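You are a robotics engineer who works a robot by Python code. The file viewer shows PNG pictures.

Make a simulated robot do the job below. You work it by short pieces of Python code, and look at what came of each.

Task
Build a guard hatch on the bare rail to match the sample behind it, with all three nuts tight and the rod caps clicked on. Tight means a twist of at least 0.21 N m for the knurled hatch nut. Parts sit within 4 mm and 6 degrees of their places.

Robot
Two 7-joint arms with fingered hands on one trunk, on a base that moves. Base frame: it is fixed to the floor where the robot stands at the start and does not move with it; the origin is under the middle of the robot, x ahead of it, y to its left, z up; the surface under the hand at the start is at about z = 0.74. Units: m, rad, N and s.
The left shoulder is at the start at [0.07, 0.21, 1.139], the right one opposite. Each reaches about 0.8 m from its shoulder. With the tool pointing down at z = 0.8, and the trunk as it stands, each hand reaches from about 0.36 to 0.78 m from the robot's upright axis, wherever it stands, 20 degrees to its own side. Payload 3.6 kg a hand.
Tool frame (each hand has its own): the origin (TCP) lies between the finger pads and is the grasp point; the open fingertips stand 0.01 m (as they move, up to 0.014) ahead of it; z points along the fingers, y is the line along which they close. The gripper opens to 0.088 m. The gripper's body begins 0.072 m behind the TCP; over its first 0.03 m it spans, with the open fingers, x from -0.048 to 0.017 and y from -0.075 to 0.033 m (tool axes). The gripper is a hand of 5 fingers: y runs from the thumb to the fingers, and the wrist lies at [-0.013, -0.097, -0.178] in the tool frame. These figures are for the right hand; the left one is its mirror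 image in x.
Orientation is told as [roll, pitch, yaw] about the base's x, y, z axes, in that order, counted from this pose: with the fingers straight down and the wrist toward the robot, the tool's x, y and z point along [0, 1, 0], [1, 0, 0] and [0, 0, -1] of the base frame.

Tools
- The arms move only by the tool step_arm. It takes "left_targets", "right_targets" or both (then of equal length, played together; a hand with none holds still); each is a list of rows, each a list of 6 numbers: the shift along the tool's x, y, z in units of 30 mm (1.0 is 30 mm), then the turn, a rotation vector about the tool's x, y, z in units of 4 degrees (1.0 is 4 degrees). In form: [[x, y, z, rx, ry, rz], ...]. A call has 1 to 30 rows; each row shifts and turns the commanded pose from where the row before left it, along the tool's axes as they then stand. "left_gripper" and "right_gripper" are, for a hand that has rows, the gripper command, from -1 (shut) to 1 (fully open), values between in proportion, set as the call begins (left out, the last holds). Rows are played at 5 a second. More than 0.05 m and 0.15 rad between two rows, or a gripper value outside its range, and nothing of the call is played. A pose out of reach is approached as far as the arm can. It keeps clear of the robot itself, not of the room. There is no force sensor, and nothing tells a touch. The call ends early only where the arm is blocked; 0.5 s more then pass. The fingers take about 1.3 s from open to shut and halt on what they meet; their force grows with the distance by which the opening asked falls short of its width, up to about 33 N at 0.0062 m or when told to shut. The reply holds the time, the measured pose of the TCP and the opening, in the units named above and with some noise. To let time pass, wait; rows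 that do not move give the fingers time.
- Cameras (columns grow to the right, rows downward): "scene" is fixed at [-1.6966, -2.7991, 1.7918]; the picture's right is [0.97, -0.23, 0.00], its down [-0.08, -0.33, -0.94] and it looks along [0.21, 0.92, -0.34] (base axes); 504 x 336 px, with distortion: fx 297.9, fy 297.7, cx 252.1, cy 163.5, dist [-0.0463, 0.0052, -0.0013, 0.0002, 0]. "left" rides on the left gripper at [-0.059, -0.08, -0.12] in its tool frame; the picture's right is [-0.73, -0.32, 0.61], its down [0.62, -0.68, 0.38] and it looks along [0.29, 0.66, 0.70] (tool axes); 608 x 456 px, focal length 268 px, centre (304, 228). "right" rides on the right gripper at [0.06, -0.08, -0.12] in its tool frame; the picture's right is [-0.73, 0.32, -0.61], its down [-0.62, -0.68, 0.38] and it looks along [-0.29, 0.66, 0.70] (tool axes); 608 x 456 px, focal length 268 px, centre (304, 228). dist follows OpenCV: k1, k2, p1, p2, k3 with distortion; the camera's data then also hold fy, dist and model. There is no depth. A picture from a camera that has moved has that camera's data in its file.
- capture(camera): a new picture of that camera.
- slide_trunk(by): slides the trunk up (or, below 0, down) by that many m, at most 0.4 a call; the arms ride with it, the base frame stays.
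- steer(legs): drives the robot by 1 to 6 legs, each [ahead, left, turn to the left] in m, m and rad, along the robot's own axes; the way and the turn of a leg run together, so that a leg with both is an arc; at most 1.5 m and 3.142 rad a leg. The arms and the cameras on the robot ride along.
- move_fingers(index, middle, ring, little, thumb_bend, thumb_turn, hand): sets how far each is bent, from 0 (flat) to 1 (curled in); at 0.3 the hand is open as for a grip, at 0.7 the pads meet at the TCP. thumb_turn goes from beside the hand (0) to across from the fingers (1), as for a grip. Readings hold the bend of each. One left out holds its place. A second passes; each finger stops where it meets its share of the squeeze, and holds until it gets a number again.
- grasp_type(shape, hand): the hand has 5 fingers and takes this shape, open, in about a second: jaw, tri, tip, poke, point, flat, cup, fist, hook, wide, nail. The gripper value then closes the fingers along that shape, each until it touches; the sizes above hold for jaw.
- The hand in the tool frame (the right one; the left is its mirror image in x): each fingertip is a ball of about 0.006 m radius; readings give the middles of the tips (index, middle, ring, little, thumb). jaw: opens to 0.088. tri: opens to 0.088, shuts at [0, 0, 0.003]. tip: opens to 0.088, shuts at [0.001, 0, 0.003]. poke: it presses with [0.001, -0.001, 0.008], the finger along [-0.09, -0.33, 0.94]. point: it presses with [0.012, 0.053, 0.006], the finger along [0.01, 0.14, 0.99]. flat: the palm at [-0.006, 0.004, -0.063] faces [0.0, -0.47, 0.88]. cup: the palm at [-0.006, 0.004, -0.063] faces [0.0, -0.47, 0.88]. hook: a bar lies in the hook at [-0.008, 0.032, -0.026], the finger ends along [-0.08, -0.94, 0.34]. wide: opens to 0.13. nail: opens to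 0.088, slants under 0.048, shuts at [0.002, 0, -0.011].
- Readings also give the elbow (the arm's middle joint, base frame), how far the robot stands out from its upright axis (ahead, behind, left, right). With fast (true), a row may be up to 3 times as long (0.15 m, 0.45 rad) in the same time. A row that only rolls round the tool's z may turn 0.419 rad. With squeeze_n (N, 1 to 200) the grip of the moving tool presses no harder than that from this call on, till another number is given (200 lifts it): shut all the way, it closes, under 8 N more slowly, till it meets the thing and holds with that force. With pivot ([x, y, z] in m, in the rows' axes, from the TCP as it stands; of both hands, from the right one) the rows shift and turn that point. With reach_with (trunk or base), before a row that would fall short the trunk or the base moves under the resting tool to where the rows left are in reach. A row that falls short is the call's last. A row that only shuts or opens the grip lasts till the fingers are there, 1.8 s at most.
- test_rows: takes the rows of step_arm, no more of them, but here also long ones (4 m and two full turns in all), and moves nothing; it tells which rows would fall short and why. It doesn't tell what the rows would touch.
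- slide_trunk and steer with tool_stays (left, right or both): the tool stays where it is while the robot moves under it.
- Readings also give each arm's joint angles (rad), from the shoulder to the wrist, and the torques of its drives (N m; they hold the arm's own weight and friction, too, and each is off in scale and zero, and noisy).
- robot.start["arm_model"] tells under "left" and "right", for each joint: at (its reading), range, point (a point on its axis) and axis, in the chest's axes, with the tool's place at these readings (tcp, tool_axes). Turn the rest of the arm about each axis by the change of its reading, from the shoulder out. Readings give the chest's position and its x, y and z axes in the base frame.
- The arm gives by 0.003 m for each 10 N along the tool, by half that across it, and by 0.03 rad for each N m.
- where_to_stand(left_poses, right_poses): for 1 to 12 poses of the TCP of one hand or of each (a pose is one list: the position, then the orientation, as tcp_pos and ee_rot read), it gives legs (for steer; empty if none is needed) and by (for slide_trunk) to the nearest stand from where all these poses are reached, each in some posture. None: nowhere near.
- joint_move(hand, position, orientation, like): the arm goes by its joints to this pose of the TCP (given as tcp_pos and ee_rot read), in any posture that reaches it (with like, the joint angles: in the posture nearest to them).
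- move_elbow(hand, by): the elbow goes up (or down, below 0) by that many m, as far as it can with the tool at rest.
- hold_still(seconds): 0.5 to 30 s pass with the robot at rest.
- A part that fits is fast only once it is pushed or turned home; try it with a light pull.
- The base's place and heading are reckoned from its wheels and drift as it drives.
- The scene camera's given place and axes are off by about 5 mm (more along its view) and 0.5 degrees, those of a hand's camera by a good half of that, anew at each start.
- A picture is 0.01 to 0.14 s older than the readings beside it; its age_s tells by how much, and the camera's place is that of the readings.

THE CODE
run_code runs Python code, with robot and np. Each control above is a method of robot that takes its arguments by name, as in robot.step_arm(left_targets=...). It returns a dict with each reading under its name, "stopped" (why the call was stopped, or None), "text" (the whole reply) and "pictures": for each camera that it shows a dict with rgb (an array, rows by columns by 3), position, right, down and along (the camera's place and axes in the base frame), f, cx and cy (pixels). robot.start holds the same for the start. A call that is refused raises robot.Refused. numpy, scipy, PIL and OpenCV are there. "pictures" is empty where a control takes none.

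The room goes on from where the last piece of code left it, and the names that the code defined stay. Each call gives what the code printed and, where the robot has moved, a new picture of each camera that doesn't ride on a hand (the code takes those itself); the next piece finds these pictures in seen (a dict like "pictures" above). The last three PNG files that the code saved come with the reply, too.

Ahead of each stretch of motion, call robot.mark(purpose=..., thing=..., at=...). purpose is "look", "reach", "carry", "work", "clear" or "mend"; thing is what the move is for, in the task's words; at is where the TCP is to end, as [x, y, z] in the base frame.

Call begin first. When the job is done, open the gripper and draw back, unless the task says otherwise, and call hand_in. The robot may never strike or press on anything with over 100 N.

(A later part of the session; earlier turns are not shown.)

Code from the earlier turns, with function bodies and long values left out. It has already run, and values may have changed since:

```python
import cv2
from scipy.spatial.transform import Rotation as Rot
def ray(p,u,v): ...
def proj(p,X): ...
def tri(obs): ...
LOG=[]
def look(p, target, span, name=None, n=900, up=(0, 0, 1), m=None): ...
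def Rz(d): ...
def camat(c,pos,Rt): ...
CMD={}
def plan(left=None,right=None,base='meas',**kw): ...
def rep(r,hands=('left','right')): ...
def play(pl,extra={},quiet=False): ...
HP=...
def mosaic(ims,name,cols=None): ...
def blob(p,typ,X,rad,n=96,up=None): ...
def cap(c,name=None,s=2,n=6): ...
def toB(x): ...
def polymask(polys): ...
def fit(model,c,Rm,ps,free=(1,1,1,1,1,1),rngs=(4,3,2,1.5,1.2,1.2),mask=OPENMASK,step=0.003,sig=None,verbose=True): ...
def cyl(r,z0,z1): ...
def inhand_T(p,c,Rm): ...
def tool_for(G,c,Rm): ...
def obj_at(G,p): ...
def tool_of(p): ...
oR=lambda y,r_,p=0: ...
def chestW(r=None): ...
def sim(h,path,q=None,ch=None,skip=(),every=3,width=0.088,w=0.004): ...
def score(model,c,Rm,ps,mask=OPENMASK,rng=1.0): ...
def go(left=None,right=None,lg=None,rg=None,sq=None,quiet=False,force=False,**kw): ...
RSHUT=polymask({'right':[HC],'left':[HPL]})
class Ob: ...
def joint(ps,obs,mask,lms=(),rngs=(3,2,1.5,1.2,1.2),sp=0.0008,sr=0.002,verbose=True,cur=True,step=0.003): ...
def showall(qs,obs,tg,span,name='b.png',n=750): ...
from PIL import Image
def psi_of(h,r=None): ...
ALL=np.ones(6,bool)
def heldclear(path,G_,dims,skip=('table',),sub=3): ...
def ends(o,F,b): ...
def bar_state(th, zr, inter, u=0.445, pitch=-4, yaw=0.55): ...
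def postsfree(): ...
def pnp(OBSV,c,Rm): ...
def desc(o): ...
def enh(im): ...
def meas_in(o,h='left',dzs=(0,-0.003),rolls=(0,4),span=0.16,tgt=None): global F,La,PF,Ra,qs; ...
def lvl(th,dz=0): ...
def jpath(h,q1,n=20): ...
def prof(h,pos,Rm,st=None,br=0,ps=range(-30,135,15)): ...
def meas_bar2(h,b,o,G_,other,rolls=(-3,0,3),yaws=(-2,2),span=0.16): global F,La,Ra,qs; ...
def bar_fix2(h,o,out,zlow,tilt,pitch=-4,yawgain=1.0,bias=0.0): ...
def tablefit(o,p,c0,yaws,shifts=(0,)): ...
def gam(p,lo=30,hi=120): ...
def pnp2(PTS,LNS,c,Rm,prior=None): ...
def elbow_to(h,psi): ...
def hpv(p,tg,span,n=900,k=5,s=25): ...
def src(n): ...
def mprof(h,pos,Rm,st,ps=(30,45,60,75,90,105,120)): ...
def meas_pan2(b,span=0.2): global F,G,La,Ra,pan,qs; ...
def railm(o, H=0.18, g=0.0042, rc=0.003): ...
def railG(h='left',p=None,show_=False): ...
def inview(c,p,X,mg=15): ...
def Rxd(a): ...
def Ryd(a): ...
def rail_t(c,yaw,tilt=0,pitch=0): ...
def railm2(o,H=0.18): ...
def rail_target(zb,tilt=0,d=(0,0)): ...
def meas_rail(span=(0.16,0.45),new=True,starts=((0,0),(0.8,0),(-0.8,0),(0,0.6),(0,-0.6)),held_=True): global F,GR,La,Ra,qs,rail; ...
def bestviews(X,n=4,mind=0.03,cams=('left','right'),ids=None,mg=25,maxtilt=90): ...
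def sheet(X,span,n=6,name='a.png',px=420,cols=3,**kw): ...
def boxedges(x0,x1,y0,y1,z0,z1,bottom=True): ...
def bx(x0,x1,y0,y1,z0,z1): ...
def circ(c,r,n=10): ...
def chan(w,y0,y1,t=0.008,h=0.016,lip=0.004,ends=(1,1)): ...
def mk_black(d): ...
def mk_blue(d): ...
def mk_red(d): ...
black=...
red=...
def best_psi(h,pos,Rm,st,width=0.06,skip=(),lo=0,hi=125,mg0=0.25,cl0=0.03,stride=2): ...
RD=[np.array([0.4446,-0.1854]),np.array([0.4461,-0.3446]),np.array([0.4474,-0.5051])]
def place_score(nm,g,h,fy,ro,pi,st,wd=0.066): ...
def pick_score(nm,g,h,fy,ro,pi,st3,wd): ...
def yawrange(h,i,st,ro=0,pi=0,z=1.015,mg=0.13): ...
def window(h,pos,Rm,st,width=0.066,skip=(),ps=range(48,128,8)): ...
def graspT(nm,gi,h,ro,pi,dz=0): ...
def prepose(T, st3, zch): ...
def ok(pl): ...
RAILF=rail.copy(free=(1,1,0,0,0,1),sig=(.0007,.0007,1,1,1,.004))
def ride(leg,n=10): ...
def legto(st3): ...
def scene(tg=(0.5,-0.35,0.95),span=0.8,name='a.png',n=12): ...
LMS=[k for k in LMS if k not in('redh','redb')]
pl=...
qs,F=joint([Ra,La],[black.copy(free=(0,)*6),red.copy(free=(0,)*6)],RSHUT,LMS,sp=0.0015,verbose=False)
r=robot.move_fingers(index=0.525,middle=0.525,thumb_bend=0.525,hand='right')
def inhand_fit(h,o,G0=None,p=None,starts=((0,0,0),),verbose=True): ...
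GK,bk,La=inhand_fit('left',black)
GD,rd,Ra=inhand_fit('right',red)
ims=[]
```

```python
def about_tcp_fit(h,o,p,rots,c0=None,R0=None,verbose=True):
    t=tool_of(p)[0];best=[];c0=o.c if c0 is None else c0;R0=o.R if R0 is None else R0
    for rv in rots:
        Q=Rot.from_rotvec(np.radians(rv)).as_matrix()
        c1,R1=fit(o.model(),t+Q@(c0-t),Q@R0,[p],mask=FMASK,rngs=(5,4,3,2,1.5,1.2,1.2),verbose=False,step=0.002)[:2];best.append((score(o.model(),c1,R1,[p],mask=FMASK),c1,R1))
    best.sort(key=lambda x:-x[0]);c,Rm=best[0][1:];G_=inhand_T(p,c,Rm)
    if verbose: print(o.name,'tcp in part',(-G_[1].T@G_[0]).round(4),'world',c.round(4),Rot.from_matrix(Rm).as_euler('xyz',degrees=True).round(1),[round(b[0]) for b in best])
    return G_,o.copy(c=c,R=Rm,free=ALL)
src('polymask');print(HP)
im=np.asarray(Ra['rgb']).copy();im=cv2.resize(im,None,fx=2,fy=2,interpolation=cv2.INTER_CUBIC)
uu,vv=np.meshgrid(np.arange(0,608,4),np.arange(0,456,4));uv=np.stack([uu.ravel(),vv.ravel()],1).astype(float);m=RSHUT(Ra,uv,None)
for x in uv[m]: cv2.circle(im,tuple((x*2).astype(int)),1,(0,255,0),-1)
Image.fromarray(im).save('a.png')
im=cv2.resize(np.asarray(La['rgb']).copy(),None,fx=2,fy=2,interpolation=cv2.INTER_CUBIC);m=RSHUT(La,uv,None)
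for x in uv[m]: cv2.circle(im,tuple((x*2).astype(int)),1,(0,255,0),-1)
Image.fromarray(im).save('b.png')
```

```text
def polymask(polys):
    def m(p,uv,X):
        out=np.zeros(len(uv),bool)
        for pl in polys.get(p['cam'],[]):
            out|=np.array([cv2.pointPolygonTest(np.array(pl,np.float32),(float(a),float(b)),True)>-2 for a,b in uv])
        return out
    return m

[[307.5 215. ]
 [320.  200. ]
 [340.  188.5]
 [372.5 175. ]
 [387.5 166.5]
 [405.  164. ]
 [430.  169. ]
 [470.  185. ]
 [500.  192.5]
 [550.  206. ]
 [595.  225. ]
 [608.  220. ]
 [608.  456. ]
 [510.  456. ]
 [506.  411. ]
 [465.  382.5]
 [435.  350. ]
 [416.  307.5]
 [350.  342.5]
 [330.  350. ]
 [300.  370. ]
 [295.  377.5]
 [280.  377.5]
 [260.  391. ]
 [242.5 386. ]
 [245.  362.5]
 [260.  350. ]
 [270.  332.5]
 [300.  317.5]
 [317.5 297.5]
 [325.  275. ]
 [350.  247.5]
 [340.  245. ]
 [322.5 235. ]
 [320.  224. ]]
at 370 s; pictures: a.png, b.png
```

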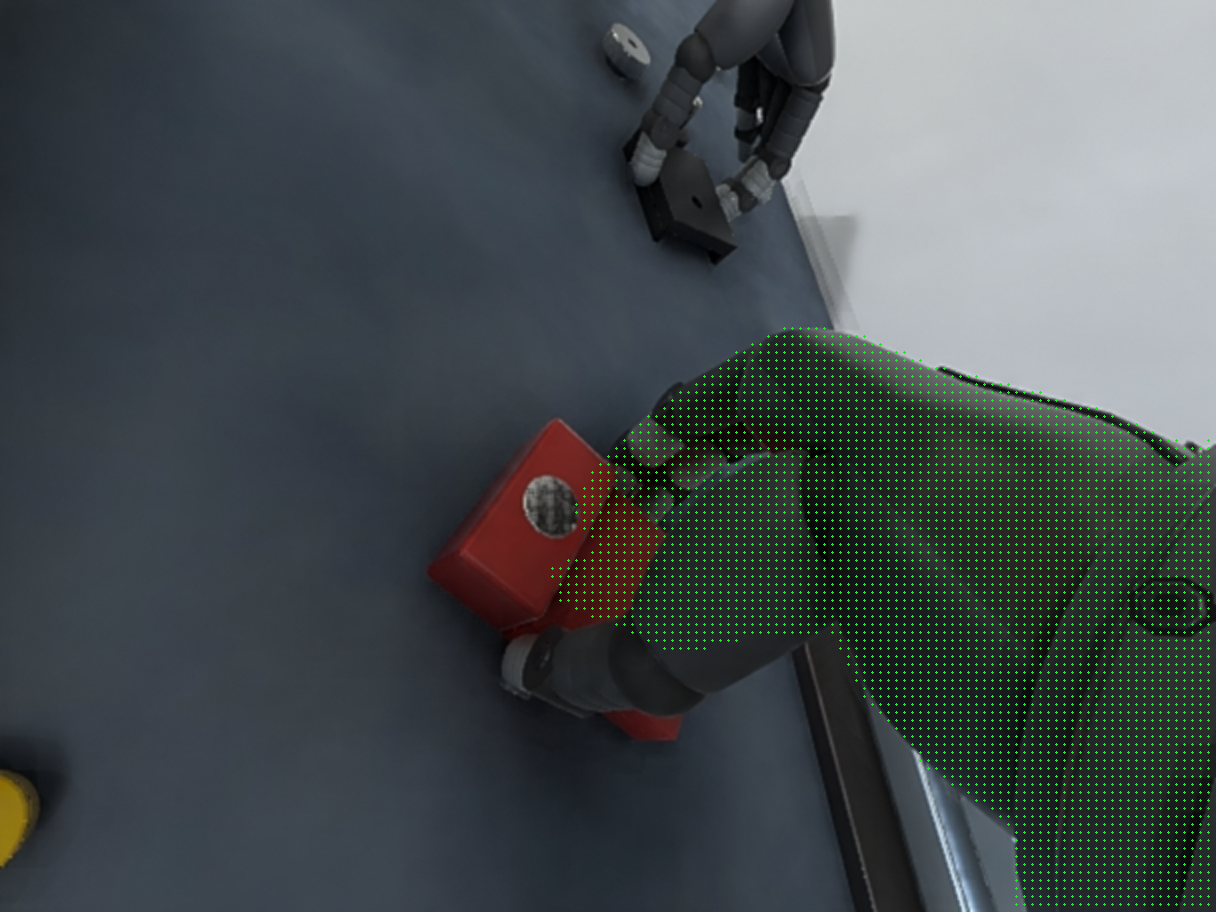

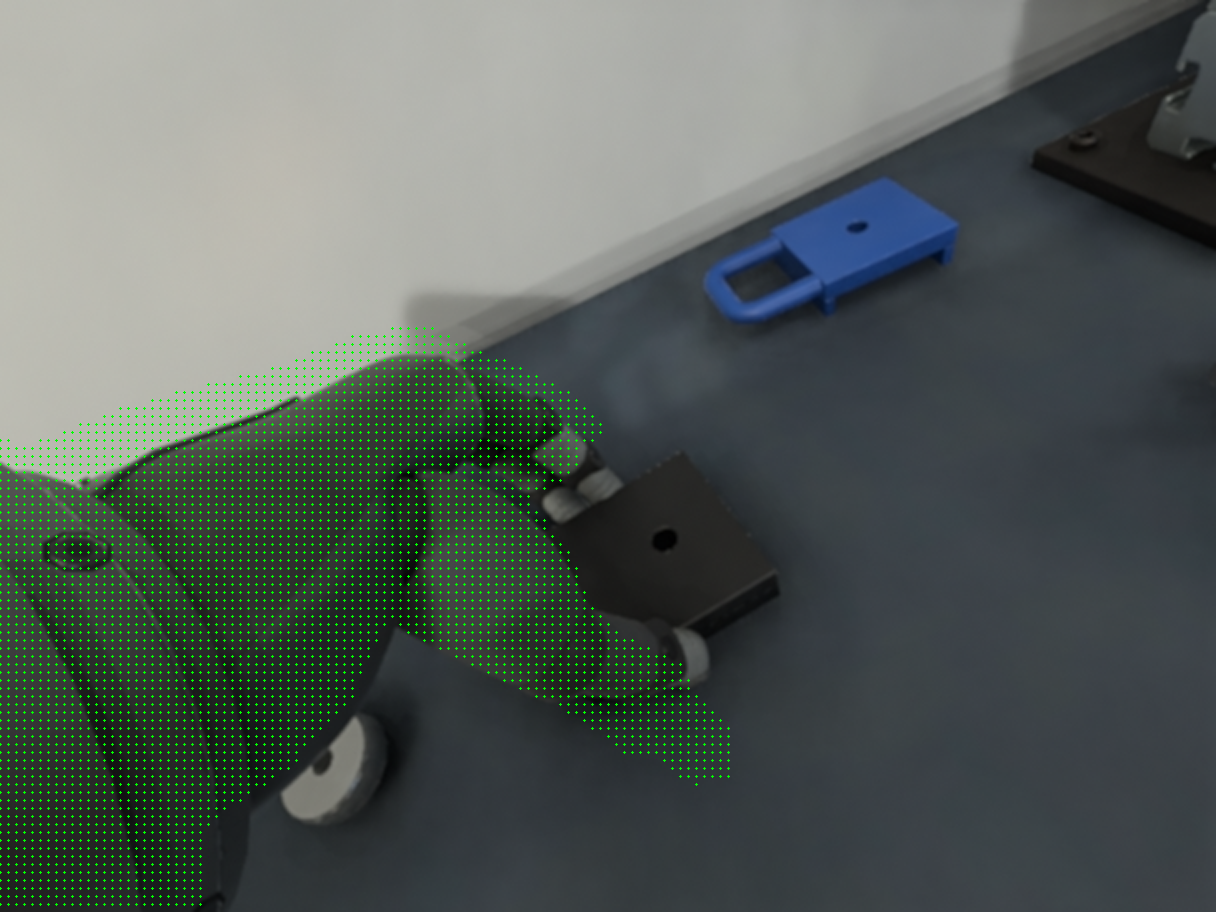

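```python
PR=np.array([(612,450),(640,418),(680,382),(750,345),(800,328),(860,338),(940,367),(1100,412),(1216,440),(1216,912),(1015,912),(1012,830),(930,765),(870,700),(828,632),(790,655),(705,698),(670,716),(590,718),(530,702),(498,680),(505,640),(550,625),(630,615),(640,570),(665,535),(650,515),(615,490)])/2
PL=np.array([(0,460),(90,480),(170,440),(300,398),(400,352),(460,358),(545,395),(590,440),(622,490),(560,528),(580,575),(598,610),(670,622),(705,635),(712,665),(690,690),(600,700),(545,704),(400,635),(375,690),(330,745),(255,815),(245,912),(0,912)])/2
FMASK=polymask({'right':[PR],'left':[PL]})
GD,rd=about_tcp_fit('right',red,Ra,[(0,0,a) for a in(-16,-12,-8,-4,0,6)])
GK,bk=about_tcp_fit('left',black,La,[(0,0,a) for a in(0,4,8)])
ims=[]
for q,o in ((Ra,rd),(La,bk)):
    showall([q],[o],o.c,0.14,n=600,name='b.png');ims.append(np.array(Image.open('b.png')))
mosaic(ims,'b.png',2)
```

```text
red tcp in part [-0.0058 -0.0202 -0.0071] world [ 0.6475 -0.4228  0.7589] [   0.8   -3.3 -127.1] [57, 52, 40, 32, 26, 17]
black tcp in part [0.0003 0.017  0.0019] world [ 0.7252 -0.2234  0.7518] [ 0.  -2.4  8.7] [34, 34, 34]
at 370 s; pictures: b.png
```

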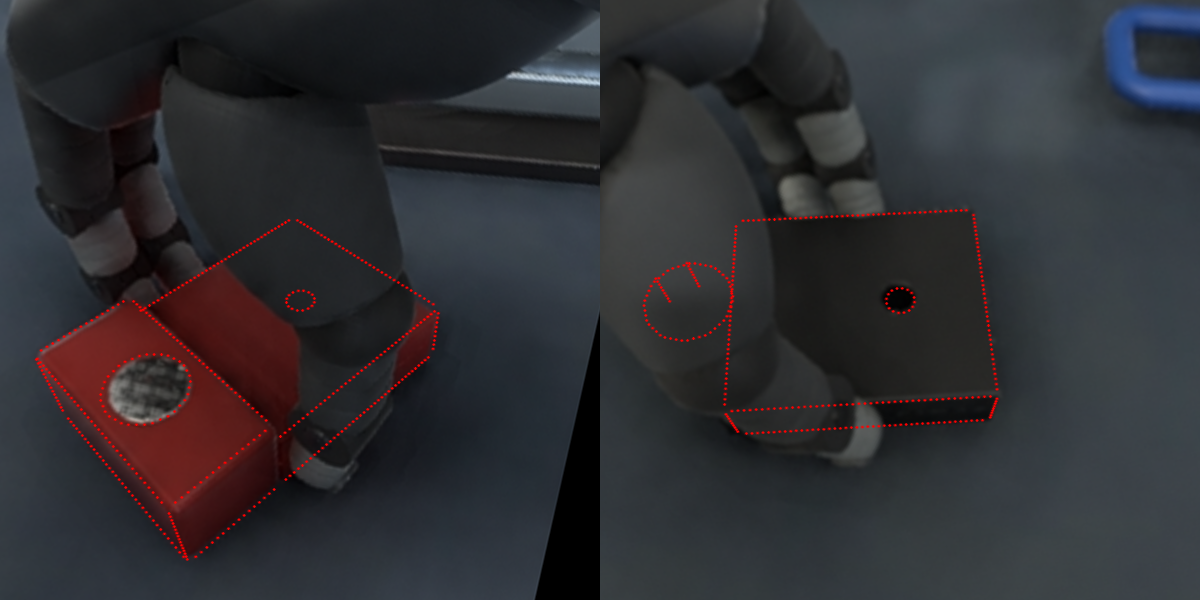

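```python
robot.mark(purpose='carry',thing='black hinge and red block',at=toB((0.4446,-0.169,0.993)))
r=go(left=[(CMD['left'][0]+[0,0,0.022],CMD['left'][1],0.008)],right=[(CMD['right'][0]+[0,0,0.022],CMD['right'][1],0.008)],base='cmd')
print(r['left_fingertips'],r['left_bend'],r['right_fingertips'],r['right_bend'])
Ra=cap('right');La=cap('left')
R9=[(0,0,0),(0,0,5),(0,0,-5),(5,0,0),(-5,0,0),(0,5,0),(0,-5,0)]
GD,rd=about_tcp_fit('right',red,Ra,R9,*obj_at(GD,Ra))
GK,bk=about_tcp_fit('left',black,La,R9,*obj_at(GK,La))
qs,F=joint([Ra,La],[bk.copy(sig=(.005,)*3+(.1,)*3)],FMASK,LMS);bk=F['black'];GK=inhand_T(qs[1],bk.c,bk.R)
ims=[]
for q,o in ((Ra,rd),(qs[1],bk),(qs[0],bk)):
    showall([q],[o],o.c,0.14,n=600,name='b.png');ims.append(np.array(Image.open('b.png')))
mosaic(ims,'b.png',3)
```

```text
left [ 0.722  -0.2069  0.7738]  err mm [ 1.3 -1.6 -0.7] deg [0.14 0.03 0.14] w 0.0426 q [ 1.29  0.49 -1.65  1.27  1.21 -0.59  0.81] tq [15.1  1.9  4.7  0.3  0.1  0.7 -0.1]
right [ 0.6337 -0.4046  0.7733]  err mm [-0.9  0.6 -1.2] deg [-0.02 -0.12 -0.08] w 0.0428 q [ 1.25  0.87 -1.66  1.96  0.85 -0.79  0.66] tq [12.2  1.4  7.   1.6 -0.2  0.2  0.2]
t 370.9 stopped None chest [ 0.1366 -0.456   1.1001]
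[[-0.0046, 0.0264, 0.0031], [0.0097, 0.025, 0.0043], [0.0263, 0.0721, -0.0106], [0.0406, 0.0595, -0.0237], [-0.0067, -0.0308, 0.0037]] [0.52, 0.53, 0.1, 0.11, 0.46, 0.95] [[0.005, 0.0231, 0.0029], [-0.0095, 0.0231, 0.0021], [-0.0262, 0.0731, -0.0114], [-0.0412, 0.0591, -0.0244], [0.0041, -0.0338, 0.0042]] [0.54, 0.55, 0.1, 0.1, 0.52, 0.97]
red tcp in part [-0.0056 -0.02   -0.0061] world [ 0.6462 -0.4207  0.7806] [   3.5   -1.  -126.6] [77, 77, 77, 77, 75, 75, 75]
black tcp in part [0.0011 0.0169 0.0012] world [ 0.7241 -0.2237  0.774 ] [-4.6 -1.5 11.1] [43, 43, 43, 43, 43, 43, 43]
E mm/mrad [[-1.1, -0.9, -0.3, 1.8, -1.5, -1.2], [-0.1, -1.0, 0.7, 0.6, -0.4, -0.2]] lm [(1, 'nB'), (1, 'blueh')]
  black [ 0.7254 -0.224   0.7743] rpy [-3.31 -1.14 11.44] dims [ 24.8 -19.7  39.4  47.7] n [63, 67]
at 371 s; pictures: scene, b.png
```

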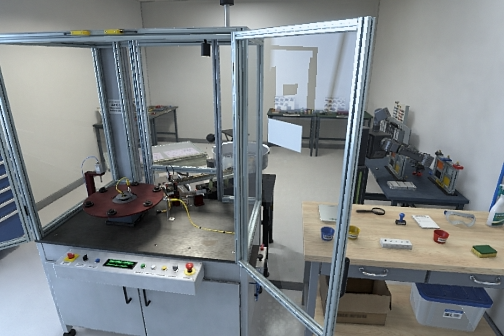

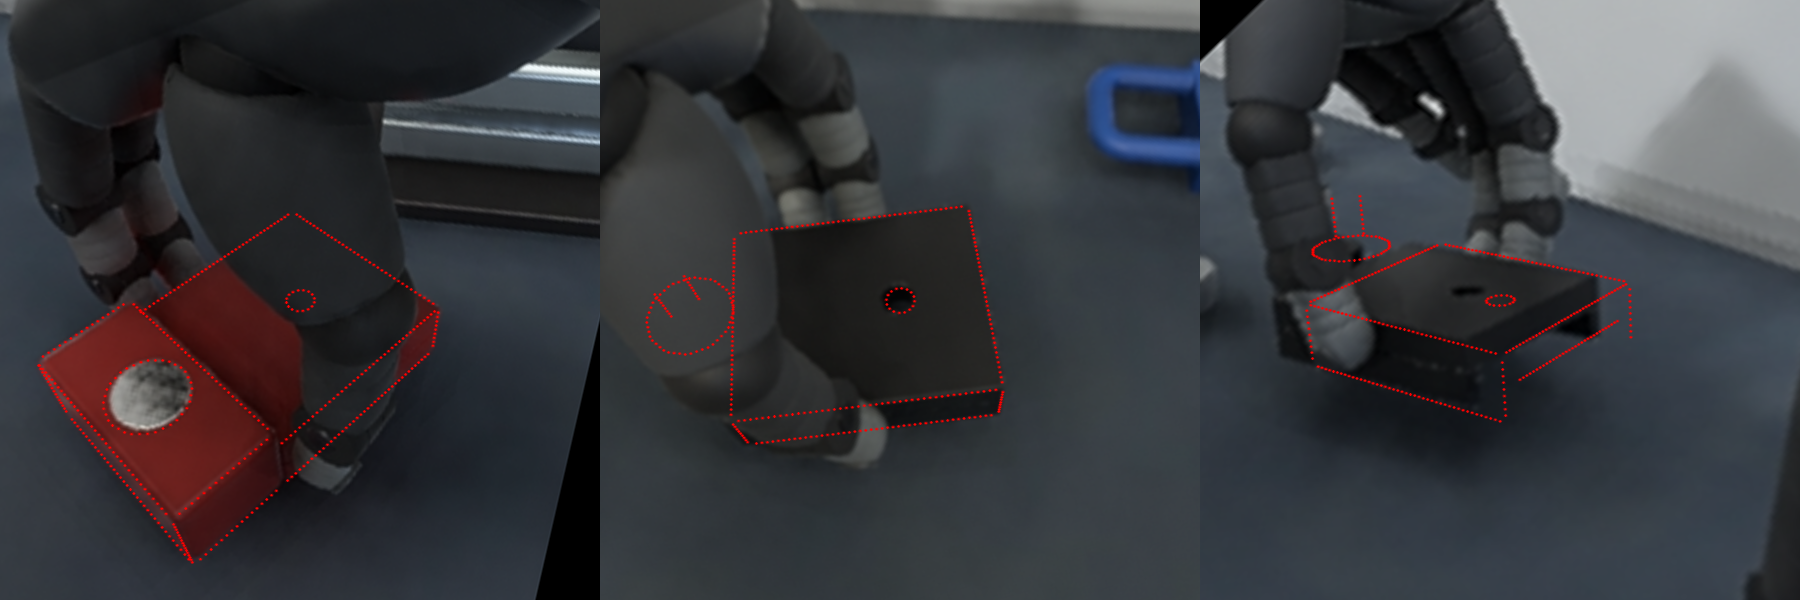

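```python
robot.mark(purpose='mend',thing='black hinge',at=toB(CMD['left'][0]))
r=robot.move_fingers(thumb_turn=1.0,hand='left');print(r['left_fingertips'],r['left_bend'],r['left_width']);rep(r,('left',))
Ra=cap('right');La=cap('left')
def holetri(ps,X,rad=0.007):
    obs=[]
    for p in ps:
        b=blob(p,'d',X,rad);b=blob(p,'d',p['position']+(lambda d:d/np.linalg.norm(d))(ray(p,*b[0]))*np.linalg.norm(X-p['position']),rad*0.9);obs.append((p,b[0]))
    return obs
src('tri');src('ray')
GK,bk=about_tcp_fit('left',black,La,R9,*obj_at(GK,La))
mosaic([look(La,bk.c,0.14,n=600)['rgb'],look(Ra,bk.c,0.14,n=600)['rgb']],'a.png',2)
```

```text
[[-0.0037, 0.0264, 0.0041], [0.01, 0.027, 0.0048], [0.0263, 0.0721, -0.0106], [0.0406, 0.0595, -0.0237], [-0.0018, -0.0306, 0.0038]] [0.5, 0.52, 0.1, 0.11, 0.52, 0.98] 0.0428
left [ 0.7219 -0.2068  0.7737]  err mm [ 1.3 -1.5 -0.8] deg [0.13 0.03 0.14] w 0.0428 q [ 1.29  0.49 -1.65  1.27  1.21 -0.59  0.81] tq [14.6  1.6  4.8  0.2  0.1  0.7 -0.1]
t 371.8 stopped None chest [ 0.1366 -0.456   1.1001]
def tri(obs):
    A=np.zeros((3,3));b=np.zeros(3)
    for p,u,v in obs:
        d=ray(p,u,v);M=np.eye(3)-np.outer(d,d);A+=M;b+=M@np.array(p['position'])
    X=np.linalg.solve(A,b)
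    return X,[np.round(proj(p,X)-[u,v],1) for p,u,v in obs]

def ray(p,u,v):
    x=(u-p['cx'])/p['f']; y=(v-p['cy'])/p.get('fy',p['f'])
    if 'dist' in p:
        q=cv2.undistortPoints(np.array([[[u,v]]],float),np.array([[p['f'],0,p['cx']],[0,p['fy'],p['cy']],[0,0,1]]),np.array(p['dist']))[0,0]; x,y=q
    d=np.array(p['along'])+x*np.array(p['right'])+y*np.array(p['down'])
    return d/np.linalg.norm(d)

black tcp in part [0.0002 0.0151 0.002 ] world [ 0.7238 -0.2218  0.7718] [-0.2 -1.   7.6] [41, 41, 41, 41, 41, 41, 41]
at 372 s; pictures: scene, a.png
```

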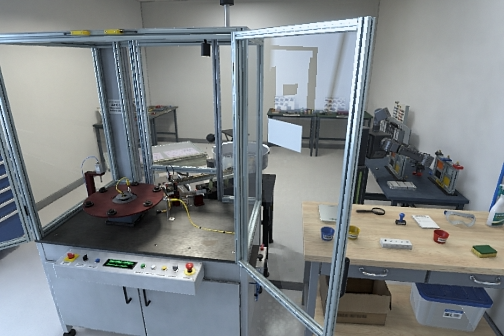

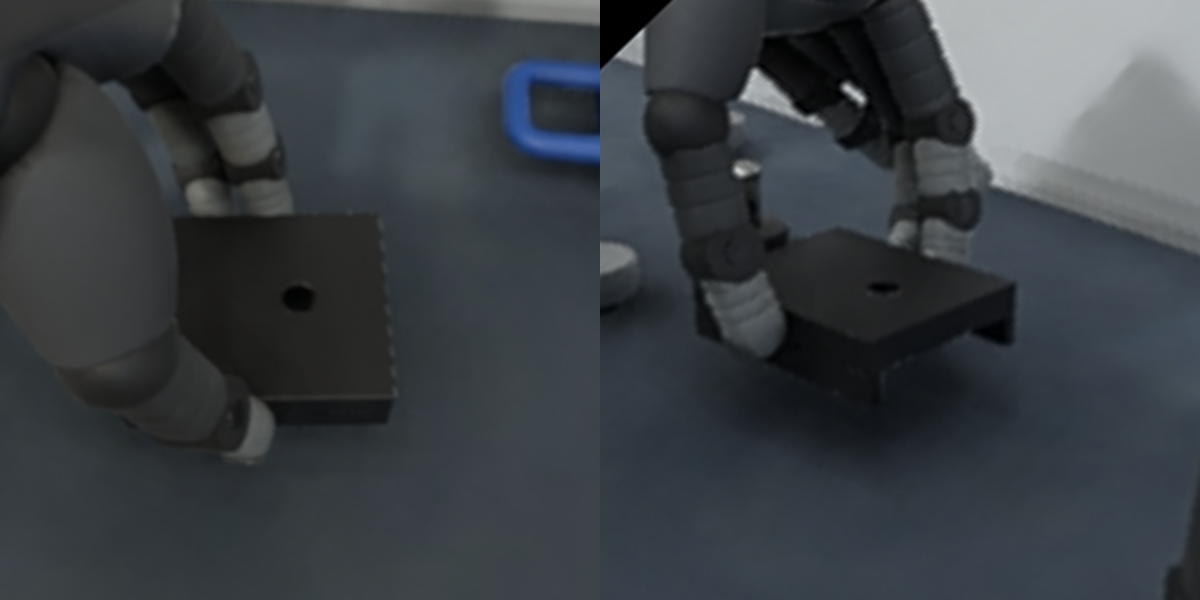

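```python
robot.mark(purpose='carry',thing='black hinge and red block',at=toB((0.4446,-0.169,0.993)))
r=robot.move_fingers(thumb_turn=1.0,hand='right');print(r['right_fingertips'],r['right_bend'],r['right_width']);rep(r,('right',))
Ra=cap('right');La=cap('left')
GD,rd=about_tcp_fit('right',red,Ra,R9,*obj_at(GD,Ra))
GK,bk=about_tcp_fit('left',black,La,R9[:1],*obj_at(GK,La))
bL=blob(La,'d',bk.c,0.007);d=ray(La,*bL[0]);best=[]
for s in np.arange(-0.012,0.004,0.002):
    X=La['position']+d*(np.linalg.norm(bk.c-La['position'])+s);b=blob(Ra,'d',X,0.004);best.append((b[1],s,b[0]))
best.sort(key=lambda x:-x[0]);X,e=tri([(La,*bL[0]),(Ra,*best[0][2])]);print(X,e,bk.c,np.linalg.norm(X-La['position'])/np.linalg.norm(bk.c-La['position']))
o=bk.copy(c=X,dsig=(.001,)*4,sig=(.002,)*3+(.1,)*3)
qs,F=joint([Ra,La],[o],FMASK,LMS,rngs=(3,2,1.5,1.2,1.2),step=0.002,cur=False);bk=F['black'];GK=inhand_T(qs[1],bk.c,bk.R);print((-GK[1].T@GK[0]).round(4))
ims=[]
for q,o in ((Ra,rd),(qs[1],bk),(qs[0],bk)):
    showall([q],[o],o.c,0.12,n=600,name='b.png');ims.append(np.array(Image.open('b.png')))
mosaic(ims,'b.png',3)
```

```text
[[0.0047, 0.0303, 0.0046], [-0.0078, 0.0304, 0.0051], [-0.0262, 0.0731, -0.0114], [-0.0412, 0.0591, -0.0244], [-0.0036, -0.0276, 0.0015]] [0.48, 0.46, 0.1, 0.1, 0.6, 1.0] 0.0435
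right [ 0.6338 -0.4044  0.7734]  err mm [-0.8  0.7 -1.1] deg [-0.01 -0.1  -0.08] w 0.0435 q [ 1.25  0.87 -1.66  1.96  0.85 -0.79  0.66] tq [11.6  1.9  7.1  1.4 -0.3  0.2  0.3]
t 372.8 stopped None chest [ 0.1366 -0.456   1.1001]
red tcp in part [ 0.0004 -0.0211 -0.0028] world [ 0.6511 -0.4152  0.7796] [   9.5   -1.6 -123.7] [30, 28, 26, 25, 25, 23, 22]
black tcp in part [0.0003 0.0154 0.0017] world [ 0.7238 -0.2221  0.7721] [-0.4 -1.   7.9] [39]
[ 0.7203 -0.2214  0.7764] [array([-0. ,  2.2]), array([1.1, 0.4])] [ 0.7238 -0.2221  0.7721] 0.965798657103699
E mm/mrad [[0.8, 0.5, -0.1, -0.7, 1.9, 0.6], [-0.6, 0.5, -0.1, -0.8, -0.3, 0.1]] lm [(0, 'nA'), (1, 'nB'), (1, 'blueh')]
  black [ 0.7213 -0.221   0.7759] rpy [-0.87  0.62  7.42] dims [ 24.4 -19.6  39.3  47.8] n [282, 111]
[ 0.0022  0.0149 -0.0019]
at 373 s; pictures: scene, b.png
```

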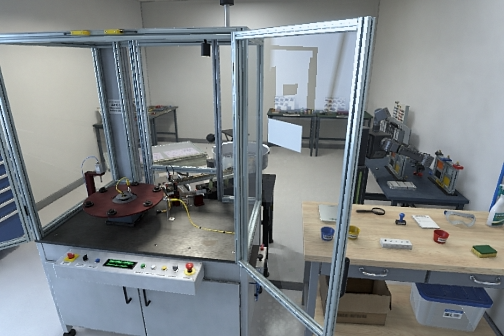

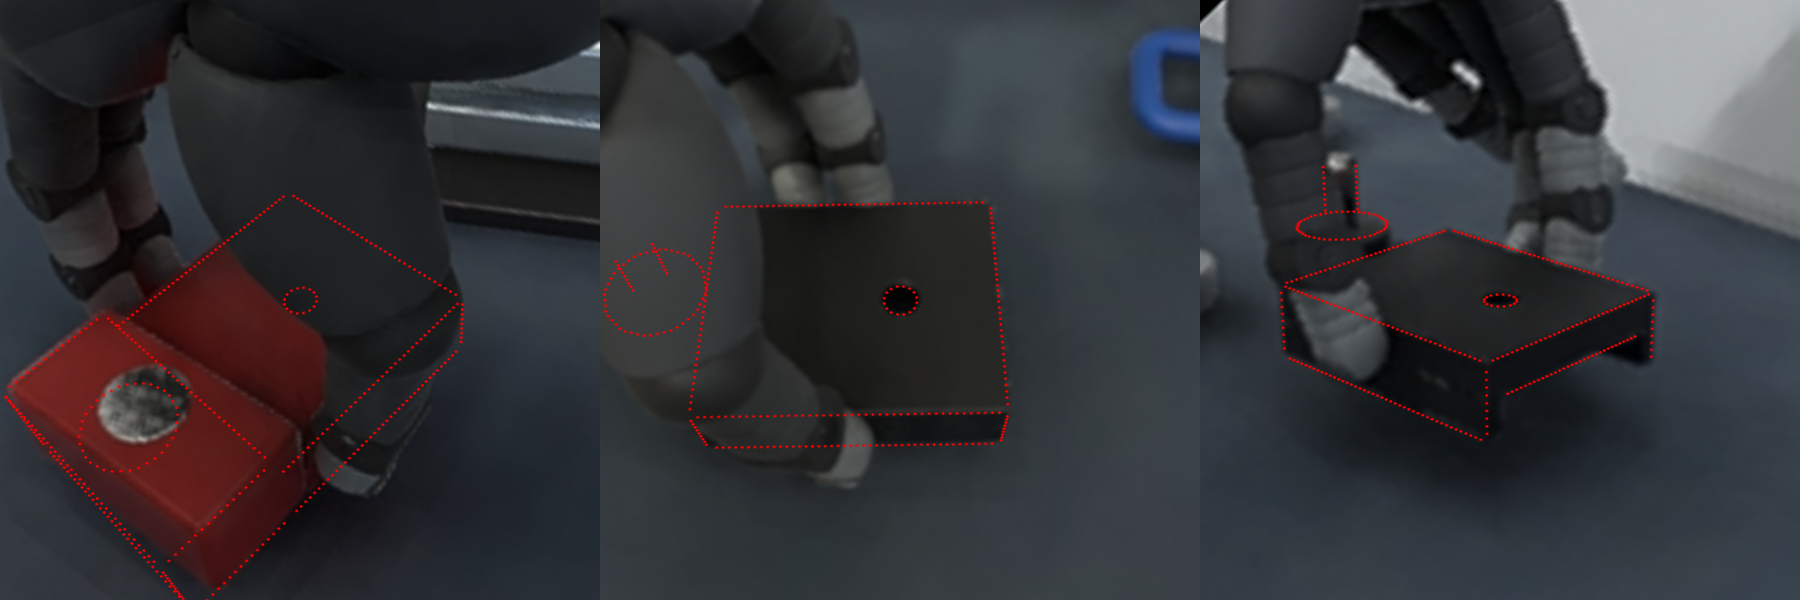

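```python
black.dims=bk.dims.copy();bk.dsig=None
def hand_fit(o,p,G0,rots=((0,0,0),),shifts=((0,0,0),),mask=None,verbose=True,rngs=(4,3,2,1.5,1.2,1.2)):
    mask=mask or FMASK;t,Rt=tool_of(p);c0,R0=obj_at(G0,p);best=[];m=o.model()
    for rv in rots:
        Q=Rt@Rot.from_rotvec(np.radians(rv)).as_matrix()@Rt.T
        for sh in shifts:
            c1,R1=fit(m,t+Q@(c0-t)+Rt@np.array(sh),Q@R0,[p],mask=mask,rngs=rngs,verbose=False,step=0.002)[:2];best.append((score(m,c1,R1,[p],mask=mask),c1,R1))
    best.sort(key=lambda x:-x[0]);c,Rm=best[0][1:];G_=inhand_T(p,c,Rm)
    if verbose: print(o.name,'tcp in part',(-G_[1].T@G_[0]).round(4),'world',c.round(4),Rot.from_matrix(Rm).as_euler('xyz',degrees=True).round(1),[round(b[0]) for b in best[:6]])
    return G_,o.copy(c=c,R=Rm,free=ALL)
G0=inhand_T(Ra,red.c+[0,0,0.022],red.R)
GD,rd=hand_fit(red,Ra,G0,[(0,0,a) for a in(-9,-6,-3,0,3)],[(0,s,0) for s in(-0.002,0.001,0.004)])
showall([Ra],[rd],rd.c,0.12,n=700,name='b.png')
```

```text
red tcp in part [ 0.0005 -0.0237 -0.0046] world [ 0.6551 -0.4145  0.7784] [   1.1   -5.4 -117.6] [63, 63, 63, 63, 63, 63]
at 373 s; pictures: b.png
```

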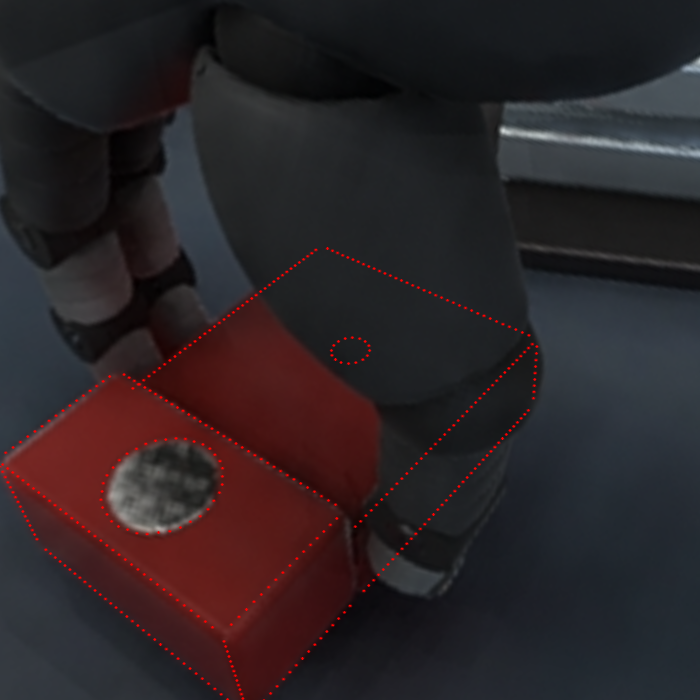

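```python
cp_,cR=chestW()
r=robot.slide_trunk(by=float(1.402-cp_[2]));CMD.clear();rep(r);print(r['left_fingertips'],r['right_fingertips'])
Ra=cap('right');La=cap('left')
GD,rd=hand_fit(red,Ra,GD,[(0,0,0),(0,3,0),(0,-3,0)])
def duo(o,G0,hh,extra=(),mask=None,show_=True,span=0.12,rngs=(3,2,1.5,1.2,1.2),sig=(.002,)*3+(.06,)*3,**kw):
    P=[Ra,La];j=0 if hh=='right' else 1;c,Rm=obj_at(G0,P[j])
    qs,F=joint(P,list(extra)+[o.copy(c=c,R=Rm,free=ALL,sig=sig)],mask or FMASK,LMS,rngs=rngs,step=0.002,verbose=False,**kw);o2=F[o.name];G_=inhand_T(qs[j],o2.c,o2.R)
    print(o2,'tcp in part',(-G_[1].T@G_[0]).round(4))
    if show_: showall(qs,list(F.values()),o2.c-[0,0,0.012],span,n=700)
    return G_,o2,qs,F
GK,bk,qs,F=duo(black,GK,'left',cur=False)
def fit_t(i,z,tilt=(0,0)): return np.r_[RD[i],z],Rz(0.65)@Rxd(tilt[0])@Ryd(tilt[1])
tg=tool_for(GK,*fit_t(0,1.048));print(tg[0]);st=tuple(chestW()[0])+(18,)
window('left',*tg,st,0.043);print(psi_of('left'),psi_of('right'))
need=[(0.4446,-0.185,1.024),(0.4446,-0.185,0.99),(0.47,-0.205,1.05),(0.42,-0.205,1.05),(0.42,-0.14,1.05)]
res=[]
for camp in [(0.44,-0.38,1.085),(0.45,-0.42,1.09),(0.47,-0.38,1.08)]:
    for y in range(60,136,10):
      for ro in range(-20,21,10):
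        for pi in range(-10,31,10):
            Rt=oR(y,ro,pi);p=camat('right',np.zeros(3),Rt);pos=np.array(camp)-p['position'];p=camat('right',pos,Rt)
            if not all(inview('right',p,X,30) and cv2.pointPolygonTest(np.array([(200,280),(270,200),(330,240),(300,340)],np.float32),tuple(map(float,proj(p,np.array(X)))),True)<-10 for X in need): continue
            b=best_psi('right',pos,Rt,st,0.045,lo=50,hi=115,stride=3,mg0=0.4,cl0=0.035)
            if b[0]>0.7: res.append((b[0],-abs(ro)-abs(pi),camp,(y,ro,pi),pos.round(3).tolist(),b[1:]))
res.sort(reverse=True)
for x in res[:12]: print(x)
```

```text
left [ 0.7208 -0.2064  1.074 ]  w 0.0428 q [ 1.3   0.49 -1.67  1.27  1.22 -0.58  0.82] tq [15.   1.9  4.4 -0.  -0.   0.7 -0.1]
right [ 0.635  -0.4058  1.0764]  w 0.0435 q [ 1.26  0.87 -1.68  1.96  0.84 -0.78  0.67] tq [11.9  2.3  7.   1.6 -0.3  0.2  0.2]
t 377.2 stopped None chest [ 0.1385 -0.4535  1.4025]
[[-0.0037, 0.0264, 0.0041], [0.01, 0.027, 0.0048], [0.0263, 0.0721, -0.0106], [0.0406, 0.0595, -0.0237], [-0.0032, -0.0311, 0.0036]] [[0.005, 0.0288, 0.004], [-0.0078, 0.0304, 0.0051], [-0.0262, 0.0731, -0.0114], [-0.0412, 0.0591, -0.0244], [-0.0031, -0.029, 0.003]]
red tcp in part [ 0.001  -0.0239 -0.0022] world [ 0.6566 -0.4163  1.0779] [  -1.4   -4.6 -118.6] [70, 70, 66]
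black [ 0.7215 -0.2208  1.0769] rpy [-1.66  0.65  7.88] dims [ 24.4 -19.6  39.3  47.8] tcp in part [ 0.0022  0.0149 -0.0012]
[ 0.4467 -0.1705  1.0468]
48:0.28/26t 56:0.28/27t 64:0.28/27t 72:0.28/27t 80:0.28/27t 88:0.28/27t 96:0.28/27t 104:0.28/27t 112:0.28/27t 120:0.07/27t
(0, 92, 0.83) (0, 92, 0.55)
(1.5, -30, (0.47, -0.38, 1.08), (90, 0, 30), [0.53, -0.251, 1.015], (52, 0.84, 0.054, 'rod2/cam'))
(1.5, -30, (0.47, -0.38, 1.08), (80, 0, 30), [0.551, -0.264, 1.015], (52, 0.79, 0.054, 'rod2/cam'))
(1.5, -30, (0.45, -0.42, 1.09), (80, 0, 30), [0.531, -0.304, 1.025], (52, 0.62, 0.056, 'hatch/thumb'))
(1.5, -30, (0.44, -0.38, 1.085), (70, 0, 30), [0.54, -0.28, 1.02], (52, 0.64, 0.055, 'rod2/cam'))
(1.5, -40, (0.47, -0.38, 1.08), (100, -10, 30), [0.527, -0.245, 1.025], (52, 0.81, 0.054, 'rod2/cam'))
(1.5, -40, (0.47, -0.38, 1.08), (90, -10, 30), [0.55, -0.257, 1.025], (52, 0.76, 0.054, 'rod2/cam'))
(1.5, -40, (0.47, -0.38, 1.08), (70, 10, 30), [0.551, -0.268, 1.007], (52, 0.81, 0.053, 'rod2/cam'))
(1.5, -40, (0.45, -0.42, 1.09), (60, 10, 30), [0.549, -0.324, 1.017], (52, 0.6, 0.058, 'rod3/fore'))
(1.5, -40, (0.44, -0.38, 1.085), (100, -20, 20), [0.517, -0.259, 1.025], (64, 0.63, 0.053, 'hatch/fing'))
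(1.5, -40, (0.44, -0.38, 1.085), (90, -10, 30), [0.52, -0.257, 1.03], (64, 0.66, 0.053, 'hatch/thumb'))
(1.5, -40, (0.44, -0.38, 1.085), (80, -10, 30), [0.54, -0.273, 1.03], (52, 0.62, 0.055, 'rod2/cam'))
(1.5, -40, (0.44, -0.38, 1.085), (60, 10, 30), [0.539, -0.284, 1.012], (52, 0.66, 0.053, 'hatch/thumb'))
at 377 s; pictures: scene, b.png
```

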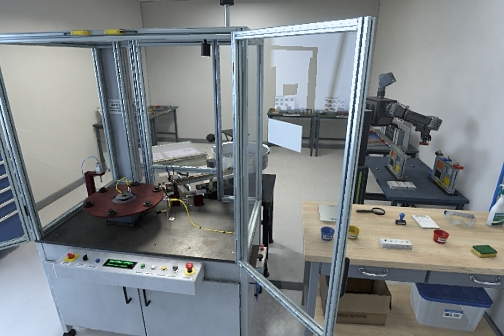

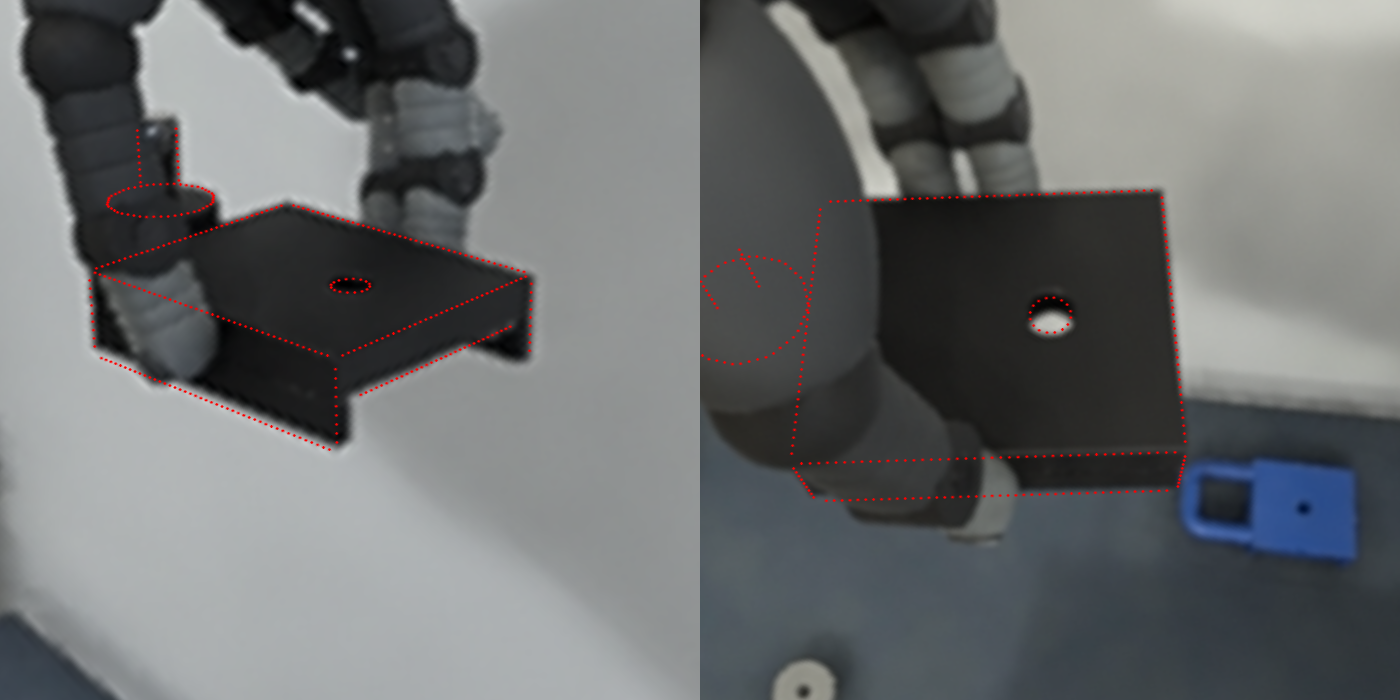

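```python
prevR=[p for p in LOG if p['cam']=='right'][-2]
a=np.asarray(prevR['rgb'])[190:370,190:370];b=np.asarray(Ra['rgb'])[190:370,190:370]
def redness(x): x=x.astype(float);return np.clip((x[...,0]-x[...,1])/(x.sum(2)+20)*600,0,255)
c=np.stack([redness(a),redness(b),redness(b)],2).astype(np.uint8)
mosaic([cv2.resize(x,None,fx=3.3,fy=3.3,interpolation=cv2.INTER_CUBIC) for x in(a,b,c)],'a.png',3)
```

```text
at 377 s; pictures: a.png
```

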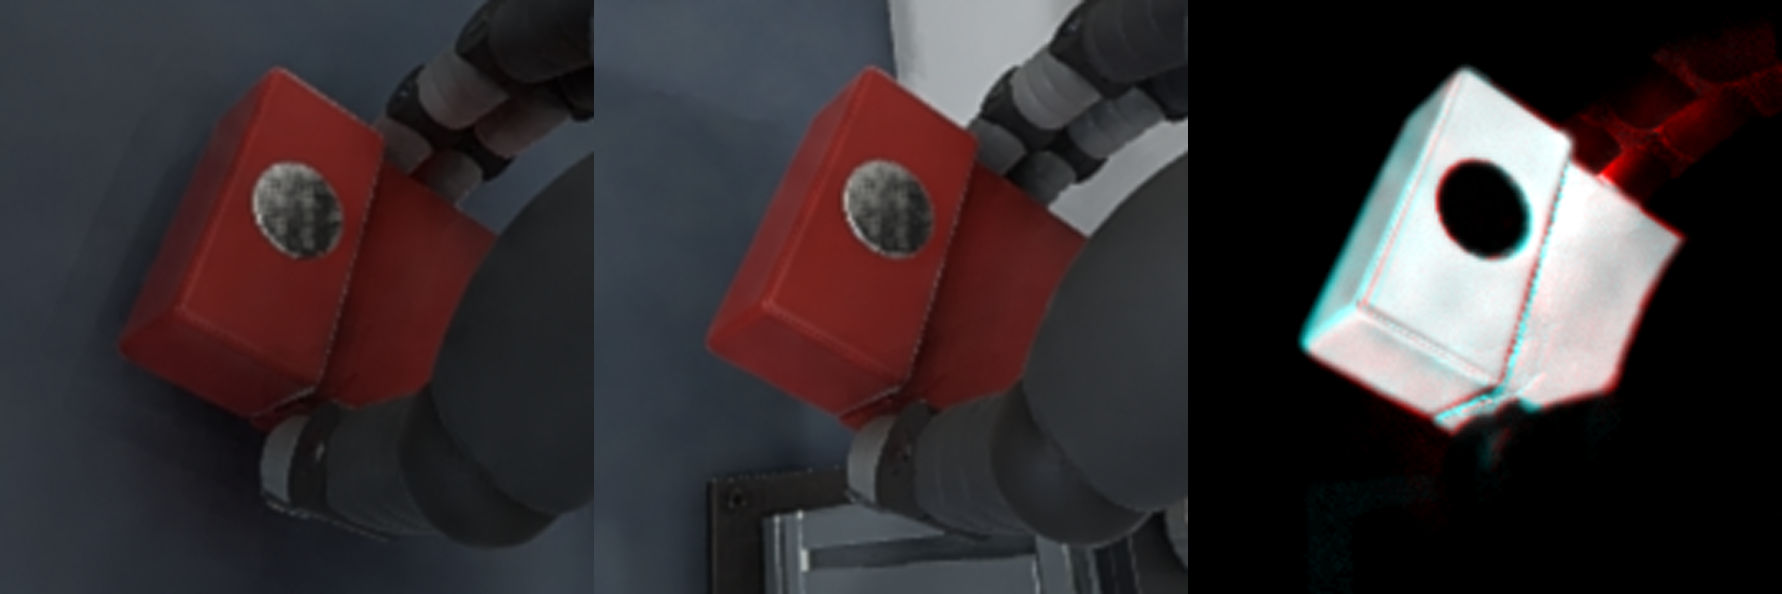

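```python
tg=tool_for(GK,*fit_t(0,1.049))
wl=[(tg[0]+[0.06,-0.005,0.018],tg[1]),tg]
wr=[((0.54,-0.315,1.03),oR(75,0,26))]
pl=plan(left=wl,right=wr,v=0.035,smooth=0.02);print(len(pl['left']));assert ok(pl)
ql=sim('left',pl['left'],every=0,width=0.043);qr=sim('right',pl['right'],every=5,width=0.043)
heldclear(pl['left'],(GK[0]+GK[1]@[0,0.019,-0.008],GK[1]),(0.05,0.078,0.016))
robot.mark(purpose='carry',thing='black hinge',at=toB((0.4467,-0.1705,0.995)))
r=play(pl);print(psi_of('left'),psi_of('right'))
Ra=cap('right','a.png',s=2);La=cap('left','c.png',s=2)
RODS3=[Ob('rod%d'%(i+1),cyl(0.0029,0.991,1.020),np.r_[RD[i],0],np.eye(3),free=(1,1,0,0,0,0),sig=(.0004,.0005,1,1,1,1)) for i in range(3)]
def meas_fit(o,G0,hh,i,new=True,**kw):
    global Ra,La,qs,F
    if new: Ra=cap('right');La=cap('left')
    G_,o2,qs,F=duo(o.copy(occ=None),G0,hh,extra=RODS3+[RAILF],**kw);rd_=F['rod%d'%(i+1)].c;Xb=o2.c-o2.R[:,2]*0.008
    print('  hole(bottom) du %.1f dv %.1f z %.4f'%((Xb[0]-rd_[0])*1e3,(Xb[1]-rd_[1])*1e3,Xb[2]),'rod',rd_[:2].round(4),F['rail'])
    return G_,o2
GK,bk=meas_fit(black,GK,'left',0,new=False,cur=False)
```

```text
11
worst [((0.024, 'thumb', 9), 'rod1'), ((0.051, 'fing', 10), 'hatch'), ((0.124, 'fing', 0), 'wall'), ((0.16, 'fing', 10), 'rod2')]
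0 [ 0.635 -0.406  1.076] q [ 1.26  0.88 -1.67  1.96  0.85 -0.78  0.66] err 0.000 elbow [ 0.53 -0.77  1.33] (0.115, 's_barrel', 'fing')
5 [ 0.587 -0.36   1.053] q [ 1.03  0.85 -1.6   2.01  0.49 -0.57  0.76] err 0.000 elbow [ 0.51 -0.77  1.29] (0.116, 'hatch', 'thumb')
10 [ 0.54  -0.315  1.03 ] q [ 0.75  0.77 -1.48  1.96  0.14 -0.35  0.78] err 0.000 elbow [ 0.48 -0.76  1.23] (0.065, 'hatch', 'thumb')
worst [((0.065, 'thumb', 10), 'hatch'), ((0.074, 'th', 10), 'rod2'), ((0.089, 'cam', 10), 'rod3'), ((0.115, 'fing', 0), 's_barrel')]
held [((0.0086, 10.0), 'rod1'), ((0.0445, 10.0), 'hatch'), ((0.1318, 0.0), 'wall'), ((0.1342, 8.0), 'rod2')]
left [ 0.4472 -0.1693  1.0489]  err mm [0.5 1.2 1.1] deg [-0.06  0.07  0.05] w 0.0428 q [ 1.    1.25 -1.67  2.22  0.57 -0.54  1.13] tq [ 6.8  4.7  3.7  1.5  0.   0.5 -0.1]
right [ 0.5384 -0.3131  1.0296]  err mm [-1.6  1.9 -0.4] deg [-0.02  0.14  0.38] w 0.0435 q [ 0.75  0.76 -1.48  1.94  0.14 -0.34  0.78] tq [ 9.8  3.   5.8  3.9 -0.2  0.4  0.3]
t 380.6 stopped None chest [ 0.1358 -0.4539  1.4055]
(0, 100, 0.29) (0, 76, 0.57)
black [ 0.4465 -0.1851  1.0506] rpy [-1.07 -0.9   0.99] dims [ 24.4 -19.6  39.3  47.8] tcp in part [ 0.0017  0.015  -0.0004]
  hole(bottom) du 2.1 dv 0.2 z 1.0426 rod [ 0.4446 -0.1854] rail [ 0.4465 -0.3446  0.9687] rpy [-0.01  0.24  0.73]
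at 381 s; pictures: scene, a.png, c.png, b.png
```

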